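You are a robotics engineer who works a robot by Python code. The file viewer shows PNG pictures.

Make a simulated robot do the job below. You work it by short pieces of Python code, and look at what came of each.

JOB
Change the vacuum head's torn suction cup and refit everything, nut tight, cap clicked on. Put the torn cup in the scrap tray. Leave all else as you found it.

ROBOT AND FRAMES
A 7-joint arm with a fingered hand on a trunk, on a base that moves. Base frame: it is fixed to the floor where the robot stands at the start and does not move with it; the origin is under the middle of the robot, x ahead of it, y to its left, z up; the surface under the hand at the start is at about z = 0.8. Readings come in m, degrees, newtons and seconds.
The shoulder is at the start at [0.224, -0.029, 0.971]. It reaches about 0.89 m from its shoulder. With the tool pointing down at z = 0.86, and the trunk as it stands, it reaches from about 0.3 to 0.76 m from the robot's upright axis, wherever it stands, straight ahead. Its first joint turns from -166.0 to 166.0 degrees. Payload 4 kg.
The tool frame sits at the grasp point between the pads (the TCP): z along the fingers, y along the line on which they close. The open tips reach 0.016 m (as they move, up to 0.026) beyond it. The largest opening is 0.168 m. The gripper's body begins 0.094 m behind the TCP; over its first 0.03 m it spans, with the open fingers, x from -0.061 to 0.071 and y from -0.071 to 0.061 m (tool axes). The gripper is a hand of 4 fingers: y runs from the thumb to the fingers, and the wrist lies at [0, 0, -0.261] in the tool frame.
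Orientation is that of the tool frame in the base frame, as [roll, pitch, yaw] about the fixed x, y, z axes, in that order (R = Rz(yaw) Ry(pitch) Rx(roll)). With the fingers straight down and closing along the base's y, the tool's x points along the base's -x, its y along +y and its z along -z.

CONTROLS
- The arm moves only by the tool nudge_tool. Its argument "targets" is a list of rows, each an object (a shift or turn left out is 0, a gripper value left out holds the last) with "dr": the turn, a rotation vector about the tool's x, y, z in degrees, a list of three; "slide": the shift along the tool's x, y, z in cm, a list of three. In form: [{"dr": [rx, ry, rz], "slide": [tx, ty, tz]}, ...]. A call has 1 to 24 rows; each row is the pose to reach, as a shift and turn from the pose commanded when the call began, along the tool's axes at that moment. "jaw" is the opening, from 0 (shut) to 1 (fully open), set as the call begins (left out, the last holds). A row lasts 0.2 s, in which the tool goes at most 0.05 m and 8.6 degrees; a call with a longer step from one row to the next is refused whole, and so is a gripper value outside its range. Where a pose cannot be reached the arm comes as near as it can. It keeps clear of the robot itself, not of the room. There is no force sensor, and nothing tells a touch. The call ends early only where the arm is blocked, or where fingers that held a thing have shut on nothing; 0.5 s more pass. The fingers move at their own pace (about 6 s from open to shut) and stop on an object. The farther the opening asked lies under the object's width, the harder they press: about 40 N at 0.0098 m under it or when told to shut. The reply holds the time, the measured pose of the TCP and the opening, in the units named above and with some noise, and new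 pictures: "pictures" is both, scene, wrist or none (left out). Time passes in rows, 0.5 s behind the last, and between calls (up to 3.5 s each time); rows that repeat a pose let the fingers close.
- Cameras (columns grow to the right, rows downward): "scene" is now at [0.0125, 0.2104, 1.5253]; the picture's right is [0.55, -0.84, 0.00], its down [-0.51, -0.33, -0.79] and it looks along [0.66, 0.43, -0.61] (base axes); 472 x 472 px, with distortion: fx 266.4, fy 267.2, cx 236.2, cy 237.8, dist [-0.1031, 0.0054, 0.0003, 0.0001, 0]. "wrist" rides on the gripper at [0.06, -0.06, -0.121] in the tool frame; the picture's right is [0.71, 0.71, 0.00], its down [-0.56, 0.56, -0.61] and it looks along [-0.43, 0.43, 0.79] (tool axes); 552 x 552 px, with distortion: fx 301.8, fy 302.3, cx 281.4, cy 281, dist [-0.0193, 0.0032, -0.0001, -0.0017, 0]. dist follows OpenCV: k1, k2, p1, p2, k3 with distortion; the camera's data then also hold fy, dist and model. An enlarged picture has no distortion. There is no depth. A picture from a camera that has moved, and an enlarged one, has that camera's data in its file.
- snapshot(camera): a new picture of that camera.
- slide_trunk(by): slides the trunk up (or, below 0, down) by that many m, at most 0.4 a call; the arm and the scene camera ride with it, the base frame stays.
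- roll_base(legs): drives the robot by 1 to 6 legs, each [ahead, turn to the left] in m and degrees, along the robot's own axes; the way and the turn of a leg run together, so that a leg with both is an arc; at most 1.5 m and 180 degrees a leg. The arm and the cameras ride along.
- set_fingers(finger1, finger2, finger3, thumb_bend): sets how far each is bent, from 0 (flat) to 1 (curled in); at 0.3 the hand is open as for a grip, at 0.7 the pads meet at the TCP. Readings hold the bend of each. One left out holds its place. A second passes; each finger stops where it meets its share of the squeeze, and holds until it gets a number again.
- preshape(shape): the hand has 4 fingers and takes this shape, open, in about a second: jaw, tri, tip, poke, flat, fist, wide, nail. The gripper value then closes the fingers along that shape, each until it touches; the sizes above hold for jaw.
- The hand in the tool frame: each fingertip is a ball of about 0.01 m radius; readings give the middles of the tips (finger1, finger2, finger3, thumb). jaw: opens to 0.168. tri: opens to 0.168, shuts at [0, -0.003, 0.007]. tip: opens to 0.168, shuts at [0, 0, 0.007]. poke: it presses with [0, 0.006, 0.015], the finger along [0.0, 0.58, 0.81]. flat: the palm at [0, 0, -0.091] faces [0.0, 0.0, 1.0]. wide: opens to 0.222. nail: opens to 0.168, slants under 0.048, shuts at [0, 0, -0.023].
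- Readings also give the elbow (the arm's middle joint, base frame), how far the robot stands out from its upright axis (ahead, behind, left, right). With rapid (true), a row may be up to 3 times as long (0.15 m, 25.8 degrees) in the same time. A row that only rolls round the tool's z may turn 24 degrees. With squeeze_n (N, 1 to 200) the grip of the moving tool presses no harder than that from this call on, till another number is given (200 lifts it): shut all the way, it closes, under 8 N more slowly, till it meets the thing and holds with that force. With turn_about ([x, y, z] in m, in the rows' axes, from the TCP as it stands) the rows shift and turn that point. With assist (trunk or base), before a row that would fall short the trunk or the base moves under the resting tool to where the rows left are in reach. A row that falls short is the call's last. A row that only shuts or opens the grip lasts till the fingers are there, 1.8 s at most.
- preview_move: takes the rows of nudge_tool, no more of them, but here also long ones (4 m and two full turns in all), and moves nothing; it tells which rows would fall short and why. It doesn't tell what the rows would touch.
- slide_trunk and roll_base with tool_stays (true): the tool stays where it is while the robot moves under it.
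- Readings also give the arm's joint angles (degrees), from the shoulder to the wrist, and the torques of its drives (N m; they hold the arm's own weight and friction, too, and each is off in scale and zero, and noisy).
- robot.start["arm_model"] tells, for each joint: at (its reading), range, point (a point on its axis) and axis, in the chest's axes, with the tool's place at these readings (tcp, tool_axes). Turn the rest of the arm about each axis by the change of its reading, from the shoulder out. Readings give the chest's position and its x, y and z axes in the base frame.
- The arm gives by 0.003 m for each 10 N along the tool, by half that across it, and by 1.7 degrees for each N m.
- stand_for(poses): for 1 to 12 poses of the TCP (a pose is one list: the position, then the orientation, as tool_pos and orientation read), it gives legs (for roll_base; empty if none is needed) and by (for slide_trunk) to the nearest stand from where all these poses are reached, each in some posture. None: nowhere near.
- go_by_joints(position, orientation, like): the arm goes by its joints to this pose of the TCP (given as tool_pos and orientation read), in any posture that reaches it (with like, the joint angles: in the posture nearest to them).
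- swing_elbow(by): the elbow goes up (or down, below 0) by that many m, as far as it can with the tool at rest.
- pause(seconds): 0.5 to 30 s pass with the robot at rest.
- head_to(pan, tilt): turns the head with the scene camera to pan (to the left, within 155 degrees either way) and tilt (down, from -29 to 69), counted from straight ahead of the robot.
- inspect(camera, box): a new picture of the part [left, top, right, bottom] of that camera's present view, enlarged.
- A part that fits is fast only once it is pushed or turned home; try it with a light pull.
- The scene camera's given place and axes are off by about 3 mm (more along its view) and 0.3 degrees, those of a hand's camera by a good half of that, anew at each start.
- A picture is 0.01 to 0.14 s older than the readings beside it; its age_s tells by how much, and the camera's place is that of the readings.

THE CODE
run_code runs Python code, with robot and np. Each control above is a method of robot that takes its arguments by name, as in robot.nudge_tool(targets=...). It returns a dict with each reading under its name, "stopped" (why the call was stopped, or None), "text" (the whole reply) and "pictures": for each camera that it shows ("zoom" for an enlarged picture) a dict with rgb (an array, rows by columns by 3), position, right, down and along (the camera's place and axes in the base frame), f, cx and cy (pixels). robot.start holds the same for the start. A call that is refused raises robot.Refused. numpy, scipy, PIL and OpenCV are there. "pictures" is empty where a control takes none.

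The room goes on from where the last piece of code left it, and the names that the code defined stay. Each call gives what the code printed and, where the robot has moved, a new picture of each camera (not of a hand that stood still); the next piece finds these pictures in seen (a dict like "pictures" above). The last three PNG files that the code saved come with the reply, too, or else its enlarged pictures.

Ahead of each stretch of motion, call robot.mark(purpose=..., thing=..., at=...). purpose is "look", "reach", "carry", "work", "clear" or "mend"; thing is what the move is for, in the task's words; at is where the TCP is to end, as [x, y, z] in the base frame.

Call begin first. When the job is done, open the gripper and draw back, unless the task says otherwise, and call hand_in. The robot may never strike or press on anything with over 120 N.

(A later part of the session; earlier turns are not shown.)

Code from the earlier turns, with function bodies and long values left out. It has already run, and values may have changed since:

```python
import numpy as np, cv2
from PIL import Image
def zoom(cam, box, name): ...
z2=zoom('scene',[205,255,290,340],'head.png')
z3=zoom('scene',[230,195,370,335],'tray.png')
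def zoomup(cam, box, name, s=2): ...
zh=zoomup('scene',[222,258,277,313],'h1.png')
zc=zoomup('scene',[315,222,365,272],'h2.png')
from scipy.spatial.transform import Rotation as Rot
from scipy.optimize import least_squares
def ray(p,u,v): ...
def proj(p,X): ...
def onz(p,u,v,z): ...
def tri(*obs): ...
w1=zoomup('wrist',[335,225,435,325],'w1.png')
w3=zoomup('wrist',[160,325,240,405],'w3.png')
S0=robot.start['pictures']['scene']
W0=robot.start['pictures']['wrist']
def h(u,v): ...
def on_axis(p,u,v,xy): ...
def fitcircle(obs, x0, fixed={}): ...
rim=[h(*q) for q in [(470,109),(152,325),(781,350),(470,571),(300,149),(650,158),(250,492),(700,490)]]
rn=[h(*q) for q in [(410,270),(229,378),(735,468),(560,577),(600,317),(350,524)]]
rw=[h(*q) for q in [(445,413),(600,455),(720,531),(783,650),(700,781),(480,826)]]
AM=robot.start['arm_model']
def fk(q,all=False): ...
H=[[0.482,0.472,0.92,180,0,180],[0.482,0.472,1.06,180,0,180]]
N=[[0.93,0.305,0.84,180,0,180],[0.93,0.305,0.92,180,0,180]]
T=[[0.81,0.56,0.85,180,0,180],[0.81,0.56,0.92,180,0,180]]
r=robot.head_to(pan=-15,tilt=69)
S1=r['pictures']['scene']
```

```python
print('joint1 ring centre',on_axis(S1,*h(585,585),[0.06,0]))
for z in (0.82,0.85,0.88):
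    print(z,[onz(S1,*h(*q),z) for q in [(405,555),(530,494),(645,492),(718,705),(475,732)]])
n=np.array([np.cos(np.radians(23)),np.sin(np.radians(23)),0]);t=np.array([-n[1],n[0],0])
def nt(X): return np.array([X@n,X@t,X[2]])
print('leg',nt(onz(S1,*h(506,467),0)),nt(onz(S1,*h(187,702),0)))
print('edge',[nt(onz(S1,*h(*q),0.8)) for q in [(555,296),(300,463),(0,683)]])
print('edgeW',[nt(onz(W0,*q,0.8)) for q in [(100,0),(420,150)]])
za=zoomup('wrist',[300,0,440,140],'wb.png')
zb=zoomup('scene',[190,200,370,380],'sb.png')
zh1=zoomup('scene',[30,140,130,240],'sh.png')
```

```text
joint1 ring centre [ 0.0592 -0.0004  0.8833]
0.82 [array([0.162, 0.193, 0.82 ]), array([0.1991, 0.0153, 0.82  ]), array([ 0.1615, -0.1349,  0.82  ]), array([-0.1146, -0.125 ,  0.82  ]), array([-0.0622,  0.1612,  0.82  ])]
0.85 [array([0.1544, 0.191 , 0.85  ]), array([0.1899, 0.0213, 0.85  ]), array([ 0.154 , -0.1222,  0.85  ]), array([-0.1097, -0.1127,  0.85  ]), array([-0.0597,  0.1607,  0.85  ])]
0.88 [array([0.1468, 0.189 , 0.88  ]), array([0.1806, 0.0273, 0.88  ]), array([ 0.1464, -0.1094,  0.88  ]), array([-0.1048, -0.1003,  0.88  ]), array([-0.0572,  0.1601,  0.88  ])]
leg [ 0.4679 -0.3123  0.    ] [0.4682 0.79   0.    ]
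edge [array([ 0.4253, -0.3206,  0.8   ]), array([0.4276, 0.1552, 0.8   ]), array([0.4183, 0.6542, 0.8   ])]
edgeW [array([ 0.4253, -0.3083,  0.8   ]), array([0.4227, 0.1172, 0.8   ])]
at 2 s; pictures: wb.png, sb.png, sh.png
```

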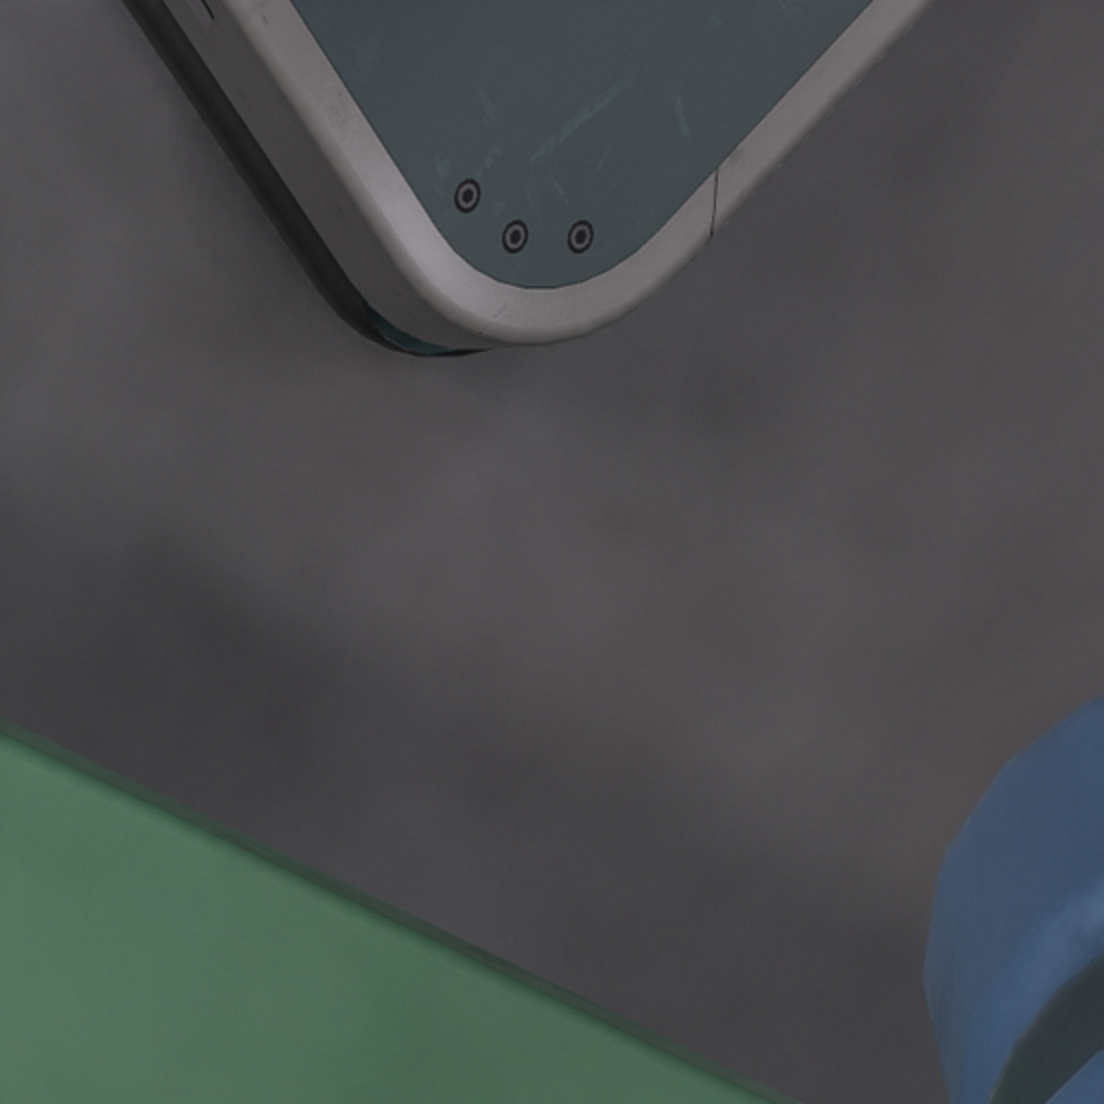

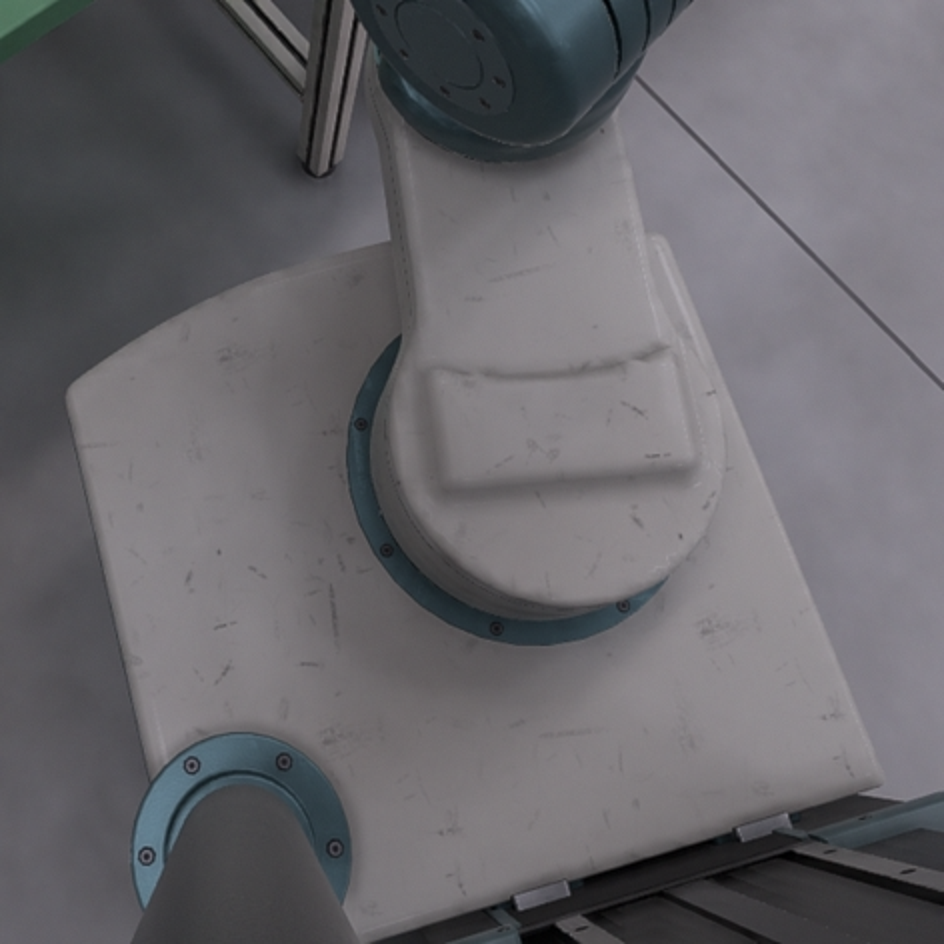

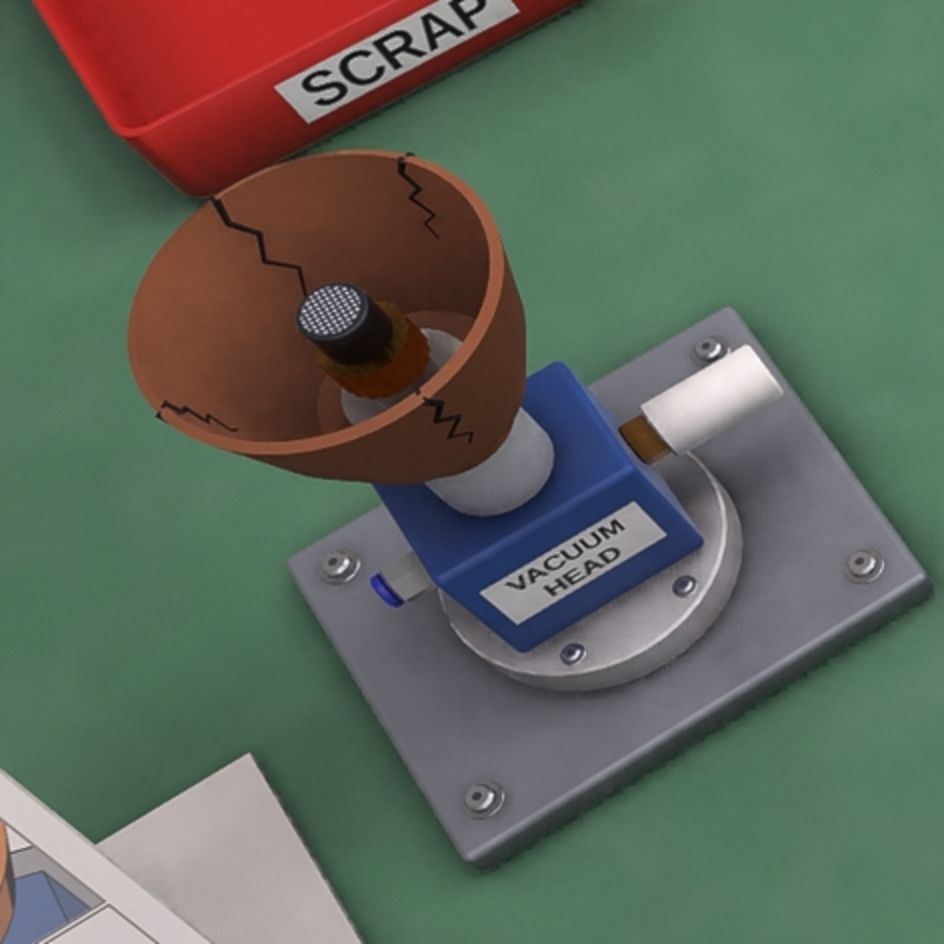

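```python
from scipy.ndimage import map_coordinates, gaussian_filter
def circ(c,r,N=180,R=np.eye(3),a0=0,a1=360):
    th=np.radians(np.linspace(a0,a1,N,endpoint=False))
    return np.array(c)+(np.stack([r*np.cos(th),r*np.sin(th),0*th],1))@R.T
def overlay(p,circles,name,s=2,pts=()):
    im=cv2.resize(p['rgb'],None,fx=s,fy=s,interpolation=cv2.INTER_CUBIC).copy()
    cols=[(0,255,255),(255,255,0),(0,255,0),(255,0,255),(255,255,255),(80,160,255)]
    for i,c in enumerate(circles):
        uv=(proj(p,circ(c[:3],c[3],72))+0.5)*s-0.5
        for u,v in uv: cv2.circle(im,(int(round(u*16)),int(round(v*16))),16,cols[i%6],-1,cv2.LINE_AA,4)
    for X in pts:
        u,v=(proj(p,X)[0]+0.5)*s-0.5
        cv2.drawMarker(im,(int(round(u)),int(round(v))),(255,0,0),cv2.MARKER_CROSS,12,1)
    Image.fromarray(im).save(name)
def plane_fit(p,pts,z):
    P=np.array([onz(p,u,v,z) for u,v in pts])[:,:2]
    r=least_squares(lambda x:np.linalg.norm(P-x[:2],axis=1)-x[2],[*P.mean(0),0.03],loss='soft_l1',f_scale=0.0003)
    return r.x,np.std(r.fun)
for z in (0.96,0.97): print(z,plane_fit(zh,rim,z))
for z in (0.855,0.86,0.865,0.87): print(z,plane_fit(zc,rn,z),plane_fit(w3,rw,z))
print(tri((zh,*h(465,353)),(zh1,*h(332,311))))
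print(tri((z2,353.5,408.5),(zh1,*h(860,562))))
print(tri((z2,368.7,243),(zh1,*h(706,346))))
```

```text
0.96 (array([0.49  , 0.4761, 0.0536]), np.float64(0.0008746276082607519))
0.97 (array([0.4816, 0.4714, 0.0527]), np.float64(0.0008587765187035188))
0.855 (array([0.9372, 0.3066, 0.0541]), np.float64(0.0002547956365225885)) (array([0.9258, 0.3054, 0.0536]), np.float64(0.0001374358971731687))
0.86 (array([0.9303, 0.3059, 0.0537]), np.float64(0.0002528071604407902)) (array([0.9191, 0.3022, 0.0529]), np.float64(0.00013567280559344987))
0.865 (array([0.9234, 0.3052, 0.0533]), np.float64(0.00025082095425390047)) (array([0.9124, 0.299 , 0.0522]), np.float64(0.0001339105997823615))
0.87 (array([0.9165, 0.3045, 0.0529]), np.float64(0.0002488368077619722)) (array([0.9058, 0.2958, 0.0515]), np.float64(0.000132149065204121))
(array([0.5032, 0.4839, 0.9368]), [np.float64(0.0003329460721752681), np.float64(0.0003329460721753033)])
(array([0.4788, 0.3892, 0.7806]), [np.float64(0.0002907816460866942), np.float64(0.00029078164608674047)])
(array([0.588 , 0.4355, 0.7857]), [np.float64(0.00020610963054625985), np.float64(0.0002061096305461463)])
at 2 s; pictures: none, as the robot has not moved
```

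```python
robot.mark(purpose="reach",thing="vacuum head's cap",at=[0.558,0.427,1.127])
r=robot.roll_base(legs=[[0,28.0],[0.229,0]])
print(r['text'])
r=robot.head_to(pan=0,tilt=52)
print(r['text'])
S2=r['pictures']['scene']
print(proj(S2,[0.482,0.472,0.95]))
```

```text
clock: 4.7
tool_pos: [0.5531, 0.4297, 1.1259]
orientation: [-180.0, 0.0, -151.6]
width: 0.1678
shape: jaw
bend: [0.3, 0.3, 0.3, 0.3]
fingertips: [[0.0928, -0.0002, 0.0065], [0.0, 0.0927, 0.0075], [-0.0929, -0.0003, 0.0071], [0.0003, -0.0931, 0.0077]]
joint angles: [9.9, -40.7, -7.8, 90.6, 0.0, 97.2, -59.2]
joint torques: [0.27, 0.76, -7.21, -5.3, 0.0, -0.13, -0.02]
elbow: [0.4084, 0.1887, 1.3137]
trunk travel left (down, up): [-0.535, 0.055]
robot x, y, heading: [0.1982, 0.1098, 28.5]
stands out: [0.568, 0.26, 0.267, 0.267]
chest position: [0.1999, 0.1082, 1.0496]
chest axes: [[0.879, 0.4768, 0.0007], [-0.4768, 0.879, 0.0], [-0.0006, -0.0003, 1.0]]
head pan, tilt: [-15.0, 68.8]
clock: 5.9
tool_pos: [0.5533, 0.4285, 1.1266]
orientation: [-180.0, 0.0, -151.6]
width: 0.1678
shape: jaw
bend: [0.3, 0.3, 0.3, 0.3]
fingertips: [[0.0928, -0.0002, 0.0065], [0.0, 0.0927, 0.0075], [-0.0929, -0.0003, 0.0071], [0.0003, -0.0931, 0.0077]]
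joint angles: [9.9, -40.7, -7.8, 90.6, -0.1, 97.2, -59.1]
joint torques: [0.15, -0.12, -7.23, -5.65, -0.03, 0.02, 0.03]
elbow: [0.4084, 0.1887, 1.3137]
trunk travel left (down, up): [-0.535, 0.055]
robot x, y, heading: [0.1979, 0.1096, 28.5]
stands out: [0.569, 0.26, 0.267, 0.267]
chest position: [0.2001, 0.1084, 1.0496]
chest axes: [[0.8792, 0.4764, 0.0], [-0.4764, 0.8792, -0.0001], [0.0, 0.0001, 1.0]]
head pan, tilt: [0.0, 52.0]
[[227.2091 246.126 ]]
at 6 s; pictures: scene, wrist
```

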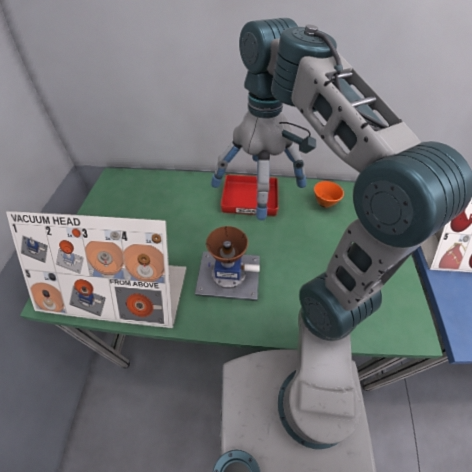

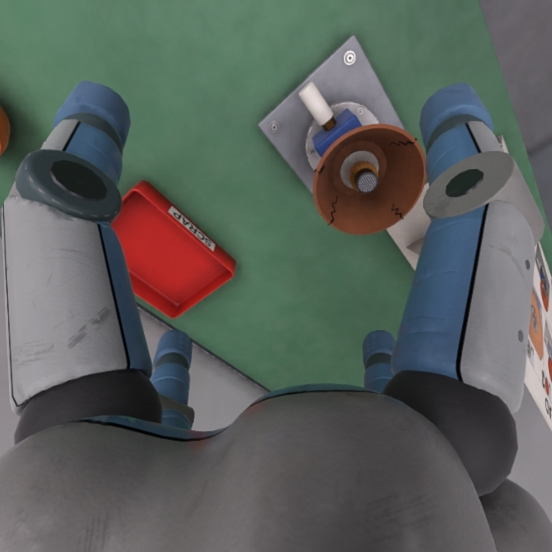

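```python
wa=zoomup('wrist',[305,115,435,245],'wa.png')
sa=zoomup('scene',[197,218,257,278],'sa.png')
wp=zoomup('wrist',[250,25,410,185],'wp.png')
for z in (wa,sa): print({k:(v if k!='rgb' else v.shape) for k,v in z.items()})
```

```text
{'position': array([0.5288, 0.3481, 1.2474]), 'right': array([-0.959 ,  0.2836, -0.0004]), 'down': array([0.2235, 0.7566, 0.6145]), 'along': array([ 0.1745,  0.5892, -0.7889]), 'f': 1261.7, 'cx': -99.0, 'cy': 701.6, 'age_s': 0.034, 'rgb': (552, 552, 3)}
{'position': array([0.136 , 0.2584, 1.5049]), 'right': array([ 0.476 , -0.8794,  0.0001]), 'down': array([-0.6932, -0.3753, -0.6153]), 'along': array([ 0.5412,  0.2929, -0.7883]), 'f': 2084.5, 'cx': 308.5, 'cy': 155.8, 'age_s': 0.03, 'rgb': (472, 472, 3)}
at 6 s; pictures: wa.png, sa.png, wp.png
```

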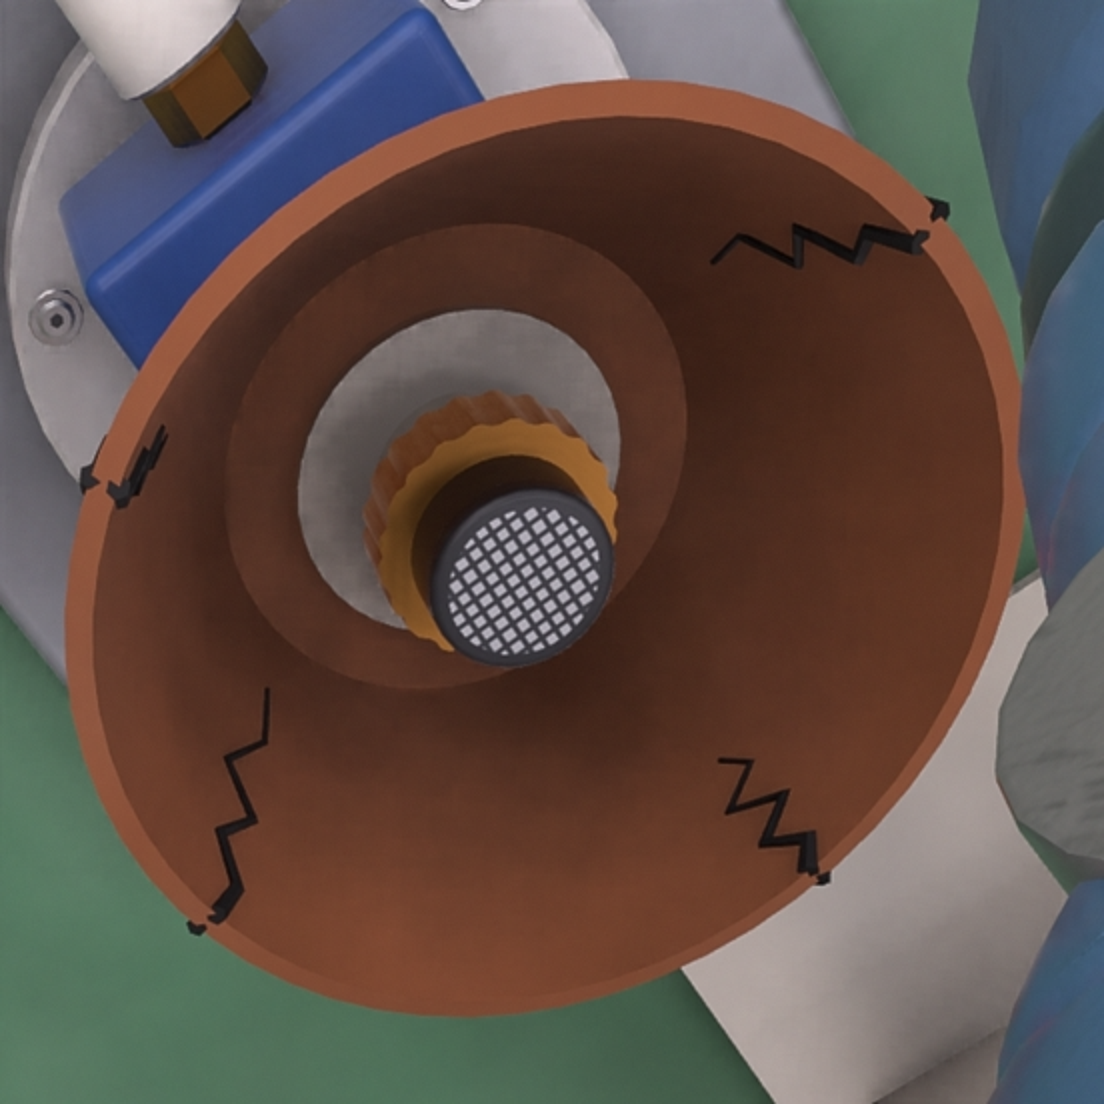

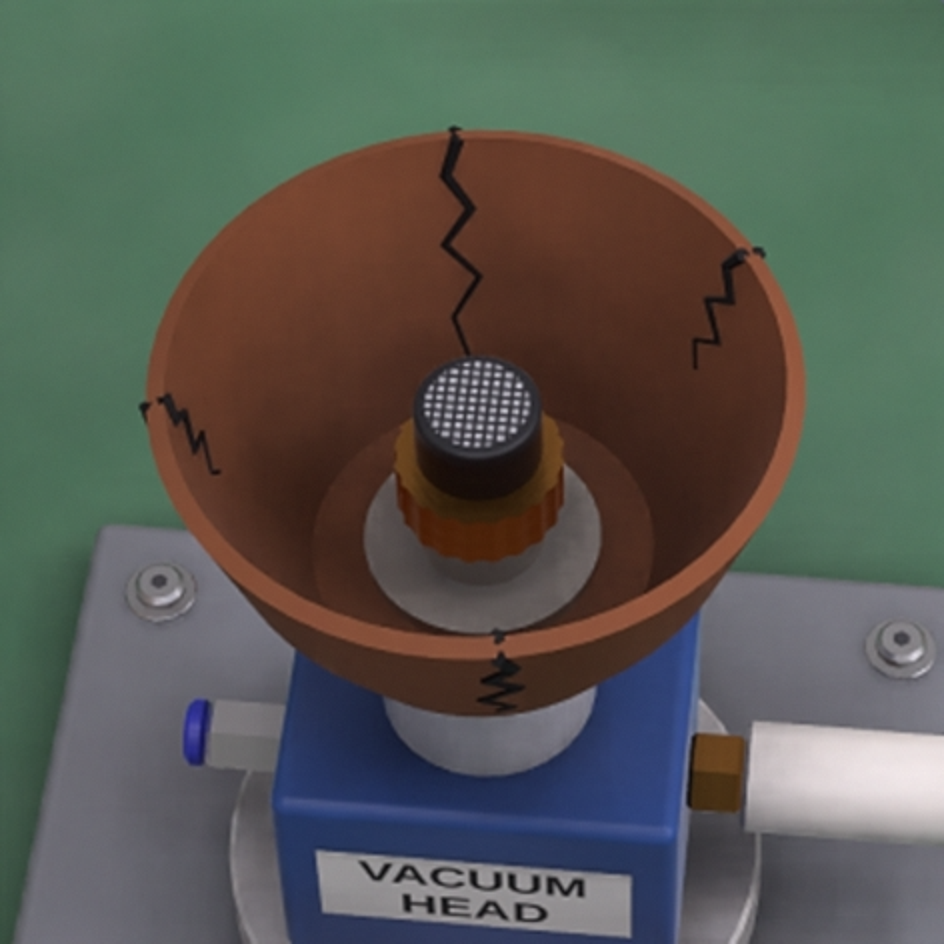

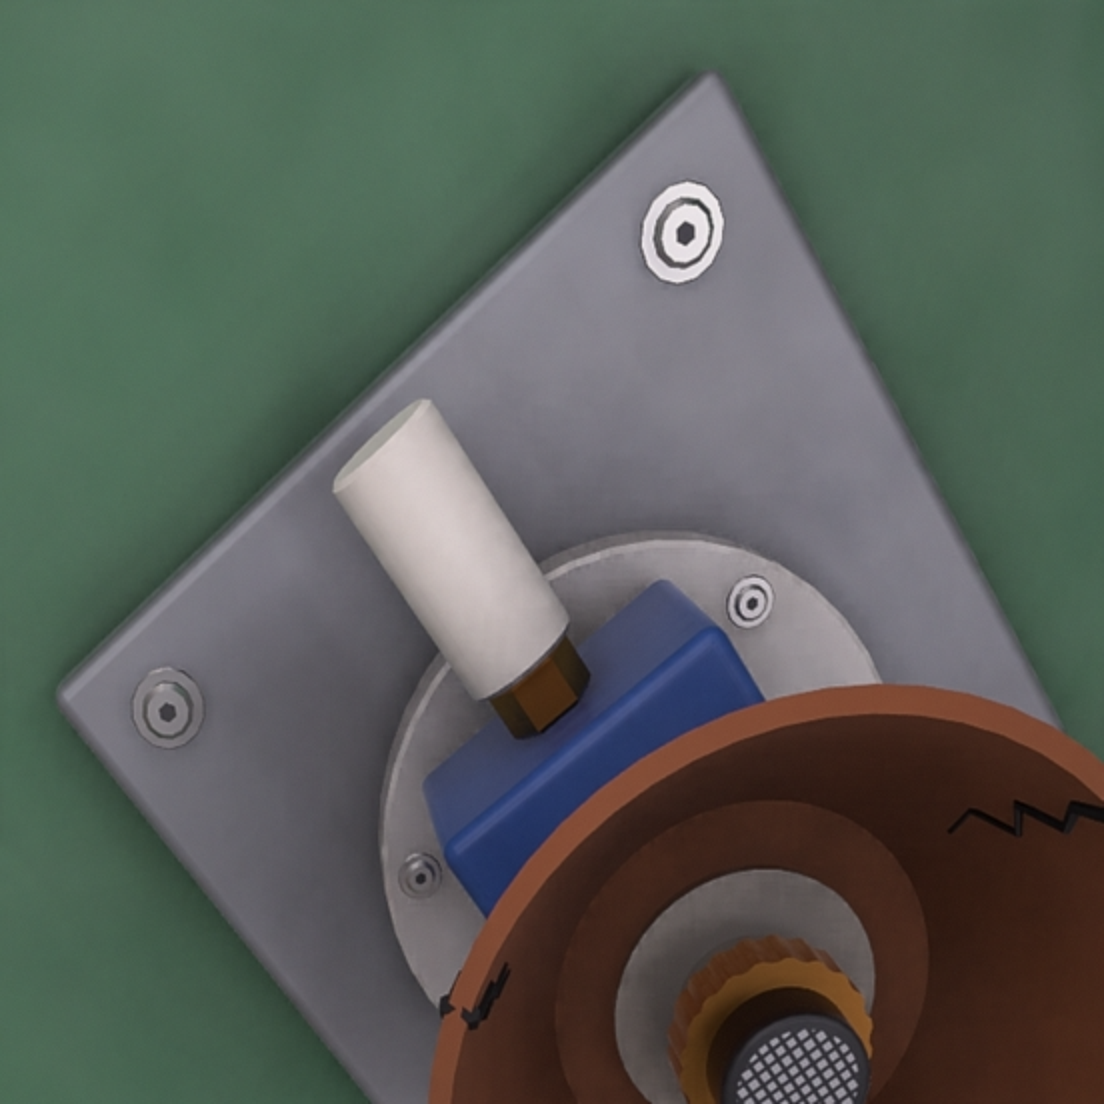

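```python
CT,e=tri((wa,*h(524,580)),(sa,*h(477,404)));print('cap top',CT,e)
print('screw',tri((wp,*h(167,712)),(sa,*h(901,638))), tri((wp,*h(167,712)),(w1,*h(272,781))), tri((wp,*h(686,233)),(w1,*h(667,249))))
def axfit(p,pts,xy):
    # circle on a vertical axis: z and r (plus a sideways offset)
    pts=[h(*q) for q in pts]
    def f(x):
        P=np.array([onz(p,u,v,x[0]) for u,v in pts])[:,:2]
        return np.linalg.norm(P-xy[:2],axis=1)-x[1]
    r=least_squares(f,[0.94,0.02]);return r.x,np.std(r.fun)
aw=onz(wa,*h(524,580),CT[2]); asx=onz(sa,*h(477,404),CT[2]);print(aw,asx)
print('rim out',axfit(wa,[(640,80),(66,630),(470,1017),(1023,520),(300,190),(880,822),(130,855)],aw),axfit(sa,[(480,130),(147,390),(805,390),(480,659)],asx))
print('rim in',axfit(wa,[(630,117),(93,640),(1003,460),(300,224)],aw))
print('floor',axfit(wa,[(495,224),(227,500),(687,420),(420,689)],aw),axfit(sa,[(313,560),(654,545),(390,428),(580,428)],asx))
print('flange',axfit(wa,[(485,309),(298,495),(620,440),(400,629)],aw),axfit(sa,[(364,535),(602,530),(485,632)],asx))
print('nut top',axfit(wa,[(520,419),(379,560),(618,520),(445,651)],aw),axfit(sa,[(394,455),(566,452),(480,523)],asx))
print('nut bottom',axfit(wa,[(500,391),(364,530),(400,436)],aw),axfit(sa,[(397,497),(564,492),(482,563)],asx))
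print('cap bottom',axfit(wa,[(515,455),(411,550),(445,482)],aw),axfit(sa,[(418,448),(541,445),(480,499)],asx))
print('cap top edge',axfit(wa,[(535,489),(431,590),(614,565),(510,667)],aw),axfit(sa,[(414,408),(542,406),(477,354)],asx))
print('boss bottom',axfit(sa,[(483,586),(440,565),(525,563)],asx))
print('neck bottom',axfit(sa,[(490,775),(385,705),(595,697)],asx))
print('cup bottom near',on_axis(sa,*h(487,717),asx[:2]-0.03*np.array([0.85,0.526])))
```

```text
cap top [0.4794 0.4696 0.9646] [np.float64(0.0004996380249831313), np.float64(0.0004996380249831532)]
screw (array([0.561 , 0.4245, 0.8206]), [np.float64(0.0006461069285083468), np.float64(0.000646106928508347)]) (array([0.5616, 0.4257, 0.8103]), [np.float64(0.00018159469956624484), np.float64(0.00018159469956609237)]) (array([0.4539, 0.3795, 0.8111]), [np.float64(5.6092709196308475e-05), np.float64(5.60927091965271e-05)])
[0.4795 0.4691 0.9646] [0.4796 0.4702 0.9646]
rim out (array([0.9709, 0.0524]), np.float64(0.00019371840330805907)) (array([0.9706, 0.0529]), np.float64(0.00015414161670458364))
rim in (array([0.9716, 0.0495]), np.float64(0.0003853465936587947))
floor (array([0.9258, 0.0285]), np.float64(9.17161015062475e-05)) (array([0.9258, 0.0289]), np.float64(6.006036229670363e-05))
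flange (array([0.9285, 0.0198]), np.float64(8.723361298294604e-05)) (array([0.9283, 0.02  ]), np.float64(4.874100998218045e-05))
nut top (array([0.9515, 0.0139]), np.float64(0.00011813090279574502)) (array([0.9512, 0.0141]), np.float64(0.00011633753956867906))
nut bottom (array([0.9405, 0.0138]), np.float64(2.349827762717878e-05)) (array([0.9395, 0.0139]), np.float64(6.2732164232796e-05))
cap bottom (array([0.9526, 0.0104]), np.float64(0.0001364893522872596)) (array([0.9523, 0.0101]), np.float64(7.485631579657848e-05))
cap top edge (array([0.9643, 0.0102]), np.float64(0.00012048269365567495)) (array([0.9643, 0.0104]), np.float64(0.00012863885706139173))
boss bottom (array([0.9242, 0.008 ]), np.float64(0.00012398444452228172))
neck bottom (array([0.8816, 0.0189]), np.float64(2.0643780544579805e-05))
cup bottom near [0.4537 0.455  0.9178]
at 6 s; pictures: none, as the robot has not moved
```

```python
last=r
def Rof(o): return Rot.from_euler('xyz',o,degrees=True).as_matrix()
def Rdown(psi): return Rof([180,0,psi])
cmd={'p':np.array(last['tool_pos']),'R':Rof(last['orientation']),'psi':last['orientation'][2]%360}
def rows_from(poses):
    rows=[]
    for p,R in poses:
        rows.append({'slide':[float(x) for x in cmd['R'].T@(np.array(p)-cmd['p'])*100],'dr':[float(x) for x in np.degrees(Rot.from_matrix(cmd['R'].T@R).as_rotvec())]})
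    return rows
def smooth_path(wps,rad=0.03):
    wps=[np.array(w,float) for w in wps];P=[wps[0]]
    for i in range(1,len(wps)-1):
        a,b,c=wps[i-1:i+2];la=np.linalg.norm(b-a);lc=np.linalg.norm(c-b)
        ra=rad[i-1] if hasattr(rad,'__len__') else rad
        p0=b+(a-b)/la*min(ra,la*(0.5 if i>1 else 1));p2=b+(c-b)/lc*min(ra,lc*(0.5 if i<len(wps)-2 else 1))
        for s in np.linspace(0,1,20): P.append((1-s)**2*p0+2*s*(1-s)*b+s*s*p2)
    P.append(wps[-1]);P=np.array(P)
    L=np.r_[0,np.cumsum(np.linalg.norm(np.diff(P,axis=0),axis=1)+1e-9)]
    return P,L
def prof(N,ramp=0.3):
    tt=(np.arange(N)+0.5)/N;v=np.minimum(1,np.minimum(tt,1-tt)/ramp);return np.cumsum(v)/v.sum()
def plan(wps,psi=None,v=0.03,rad=0.03,N=None,tilt=None):
    P,L=smooth_path([cmd['p']]+list(wps),rad)
    psi=cmd['psi'] if psi is None else psi
    dpsi=psi-cmd['psi']
    if N is None:
        N=3
        while N<24 and (np.diff(np.r_[0,prof(N)]).max()*L[-1]>v or np.diff(np.r_[0,prof(N,0.15)]).max()*abs(dpsi)>8.3): N+=1
    s=prof(N);s2=prof(N,0.15)
    e0=Rot.from_matrix(cmd['R']@Rdown(cmd['psi']).T).as_rotvec()
    e1=np.zeros(3) if tilt is None else np.radians(tilt)
    poses=[(np.array([np.interp(a*L[-1],L,P[:,k]) for k in range(3)]),Rot.from_rotvec(e0+(e1-e0)*b).as_matrix()@Rdown(cmd['psi']+dpsi*b)) for a,b in zip(s,s2)]
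    return poses,psi
def show(r):
    ft=np.array(r['fingertips'])
    print('t',r['clock'],'stopped',r['stopped'],'pos',r['tool_pos'],'ori',r['orientation'],'cmd',cmd['p'],round(cmd['psi'],1),'w',r['width'])
    print('  tips',r['fingertips'],'bend',r['bend'])
    print('  q',r['joint angles'],'tau',r['joint torques'],'chest',r['chest position'])
def run(poses,psi,quiet=False,**kw):
    global last
    r=robot.nudge_tool(targets=rows_from(poses),**kw)
    cmd['p']=np.array(poses[-1][0]);cmd['R']=poses[-1][1];cmd['psi']=psi
    last=r
    if r['stopped']: print('STOPPED',r['text'])
    if not quiet: show(r)
    return r
def go(wps,psi=None,v=0.03,rad=0.03,N=None,tilt=None,**kw):
    poses,psi=plan(wps,psi,v,rad,N,tilt);return run(poses,psi,**kw)
def pv(wps,psi=None,v=0.03,rad=0.03,N=None,tilt=None):
    poses,psi=plan(wps,psi,v,rad,N,tilt);r=robot.preview_move(targets=rows_from(poses));print(len(poses),r['text'])
def grip(w,**kw): return run([(cmd['p'],cmd['R'])],cmd['psi'],jaw=w/0.168,**kw)
pv([[0.4795,0.4695,1.005]],256.6,N=20)
robot.mark(purpose="reach",thing="cap",at=[0.4795,0.4695,0.965])
r=go([[0.4795,0.4695,1.04],[0.4795,0.4695,1.005]],256.6,N=20,jaw=0.036/0.168)
wb=zoomup('wrist',[180,130,380,330],'wb.png')
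sb=zoomup('scene',[187,190,267,270],'sb.png')
```

```text
20 every row is in reach
fingertips at the last pose, as now bent (base frame): [[0.458, 0.38, 0.998], [0.389, 0.492, 0.998], [0.501, 0.561, 0.998], [0.57, 0.449, 0.998]]
t 10.4 stopped None pos [0.4807, 0.4707, 1.0059] ori [-180.0, -0.1, -103.4] cmd [0.4795 0.4695 1.005 ] 256.6 w 0.0354
  tips [[0.027, -0.0003, 0.0073], [0.0004, 0.0265, 0.0067], [-0.0267, -0.0005, 0.0081], [0.0005, -0.0271, 0.0072]] bend [0.62, 0.61, 0.62, 0.62]
  q [9.1, -56.4, -7.0, 113.9, -0.1, 73.1, -90.6] tau [0.15, 0.43, -7.66, -5.83, -0.1, 0.04, -0.02] chest [0.2001, 0.1084, 1.0496]
at 10 s; pictures: scene, wrist, wb.png, sb.png
```

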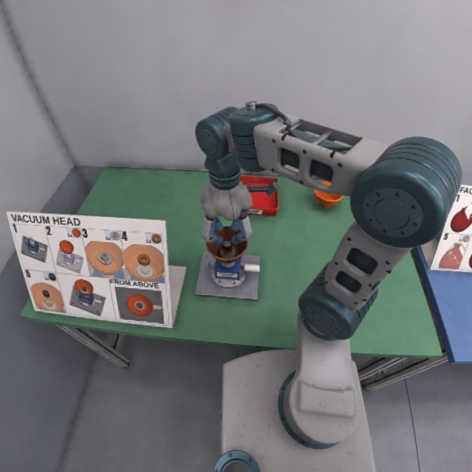

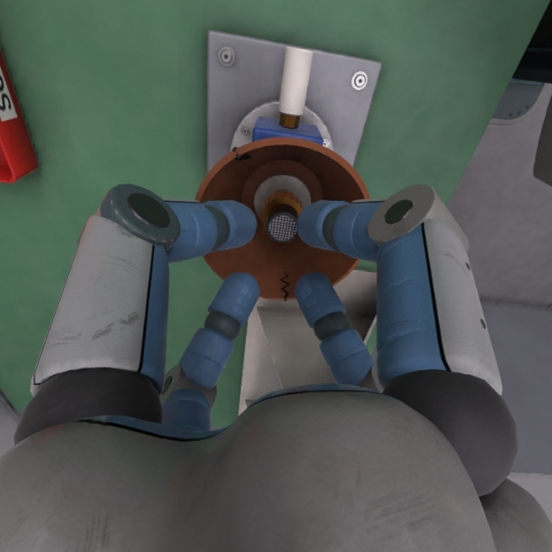

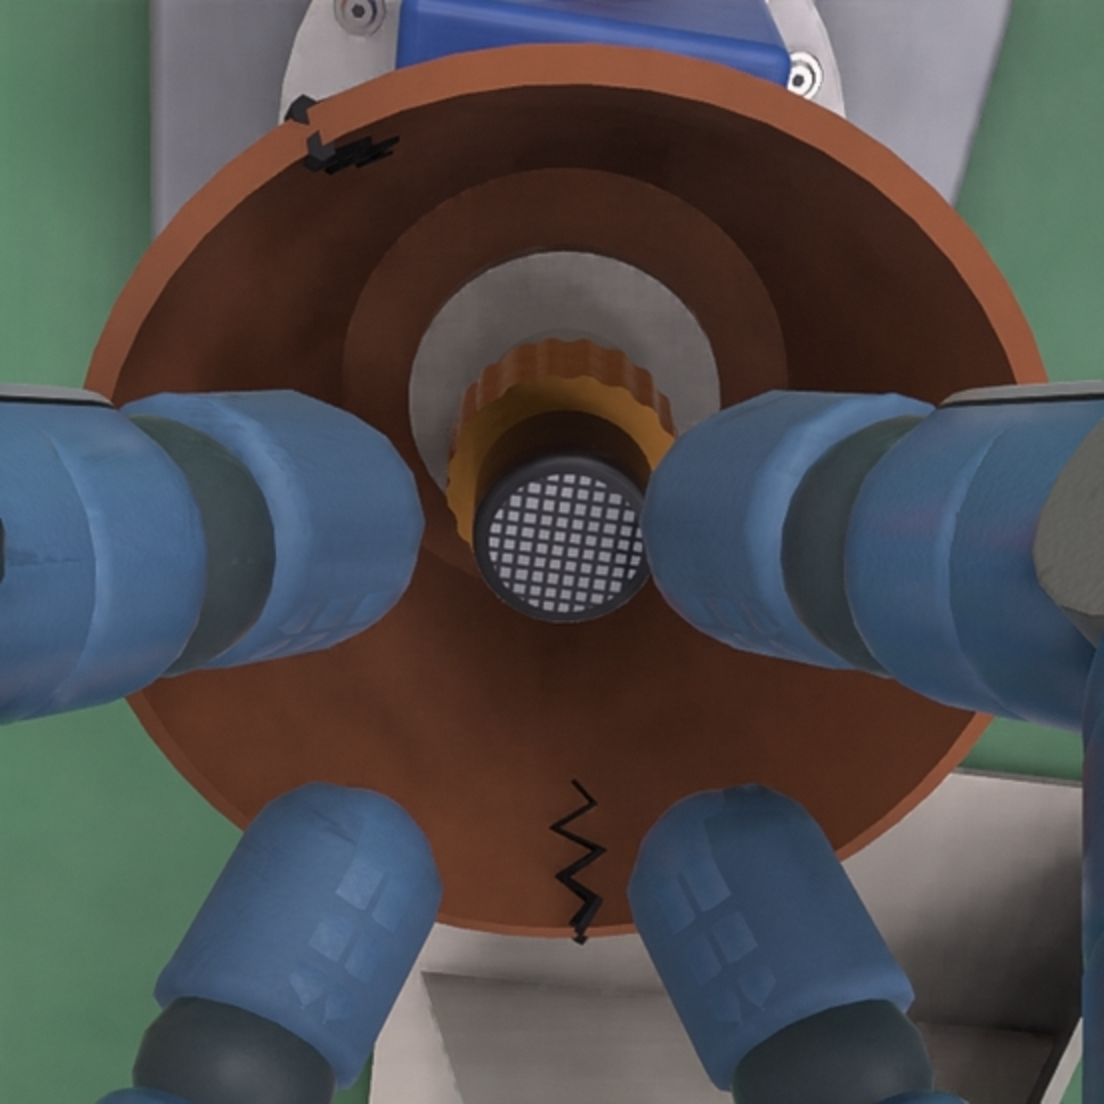

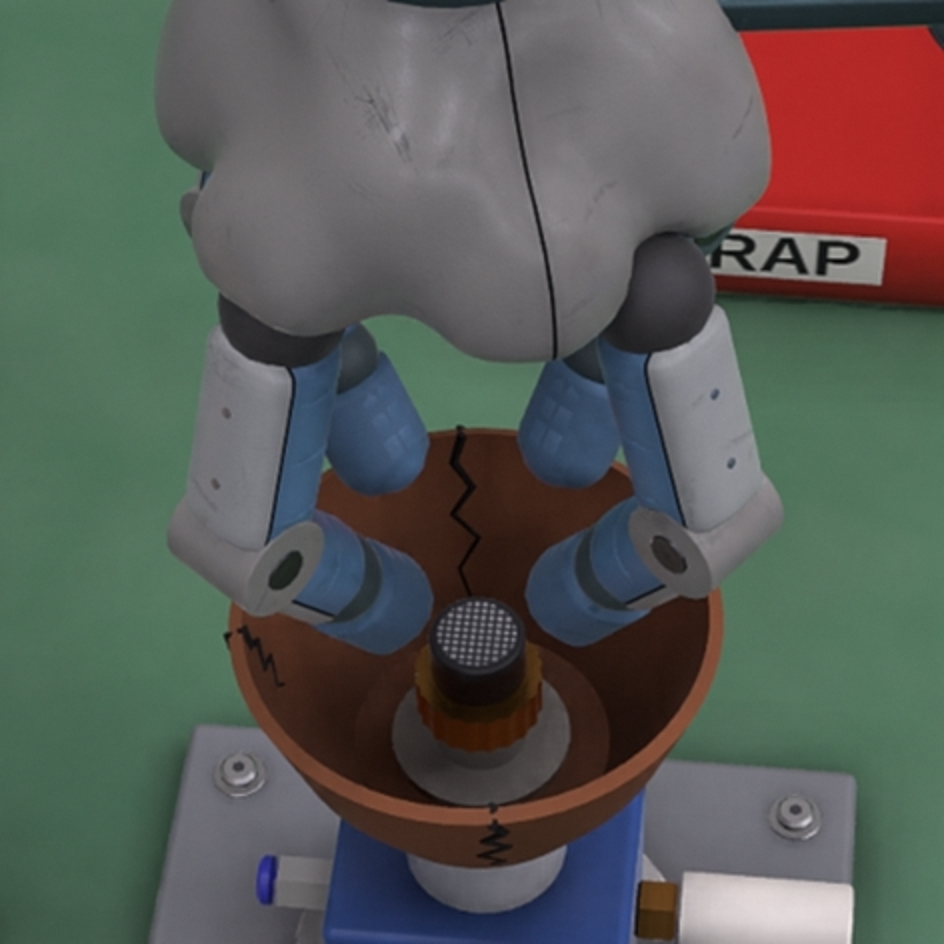

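```python
def tipsW(r,nominal=True):
    ft=np.array(r['fingertips']);R=Rof(r['orientation']);return np.array(r['tool_pos'])+ft@R.T
def ov_tips(p,r,name,rad=0.009,s=2,circles=()):
    im=cv2.resize(p['rgb'],None,fx=s,fy=s,interpolation=cv2.INTER_CUBIC).copy()
    for X in tipsW(r):
        d=X-p['position'];d/=np.linalg.norm(d);a=np.cross(d,[0,0,1]);a/=np.linalg.norm(a);b=np.cross(d,a)
        uv=(proj(p,circ(X,rad,48,np.stack([a,b,d],1)))+0.5)*s-0.5
        print(((proj(p,X)+0.5)*s-0.5)[0])
        for u,v in uv: cv2.circle(im,(int(round(u*16)),int(round(v*16))),20,(255,255,0),-1,cv2.LINE_AA,4)
    for c in circles:
        uv=(proj(p,circ(c[:3],c[3],72))+0.5)*s-0.5
        for u,v in uv: cv2.circle(im,(int(round(u*16)),int(round(v*16))),16,(0,255,255),-1,cv2.LINE_AA,4)
    Image.fromarray(im).save(name)
rB=last
wf=zoomup('wrist',[80,20,480,420],'wf.png')
ov_tips(wb,last,'o1.png');ov_tips(sb,last,'o2.png')
for z in (wb,sb,wf): print({k:(v if k!='rgb' else v.shape) for k,v in z.items()})
print(Rof(last['orientation']).T@(wb['position']-last['tool_pos']))
print(tri((wa,*h(524,580)),(wb,*h(566,544))),tri((sb,*h(477,633)),(wb,*h(566,544))))
print([ (robot.snapshot(camera='wrist').get('tool_pos')) for i in range(2)])
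```

```text
[788.9162 514.7726]
[759.7887 863.3746]
[375.1032 856.0127]
[347.1304 514.3677]
[570.6237 598.6259]
[385.0814 605.68  ]
[382.0814 465.7417]
[562.1473 456.7597]
{'position': array([0.5255, 0.399 , 1.1269]), 'right': array([-0.8537, -0.5209,  0.0004]), 'down': array([-0.411 ,  0.6741,  0.6137]), 'along': array([-0.3199,  0.5237, -0.7895]), 'f': 827.5, 'cx': 279.0, 'cy': 416.9, 'age_s': 0.039, 'rgb': (552, 552, 3)}
{'position': array([0.136 , 0.2584, 1.5049]), 'right': array([ 0.4761, -0.8794,  0.    ]), 'down': array([-0.6931, -0.3753, -0.6155]), 'along': array([ 0.5412,  0.293 , -0.7882]), 'f': 1562.6, 'cx': 290.6, 'cy': 281.8, 'age_s': 0.035, 'rgb': (472, 472, 3)}
{'position': array([0.5255, 0.399 , 1.1269]), 'right': array([-0.8537, -0.5209,  0.0004]), 'down': array([-0.411 ,  0.6741,  0.6137]), 'along': array([-0.3199,  0.5237, -0.7895]), 'f': 408.6, 'cx': 276.4, 'cy': 360.9, 'age_s': 0.039, 'rgb': (552, 552, 3)}
[ 0.0596 -0.0602 -0.1209]
(array([0.4792, 0.4714, 0.9624]), [np.float64(0.0013516817542535227), np.float64(0.0013516817542534025)]) (array([0.48  , 0.4711, 0.9645]), [np.float64(0.0008324776454145228), np.float64(0.0008324776454143645)])
[None, None]
at 10 s; pictures: wf.png, o1.png, o2.png
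```

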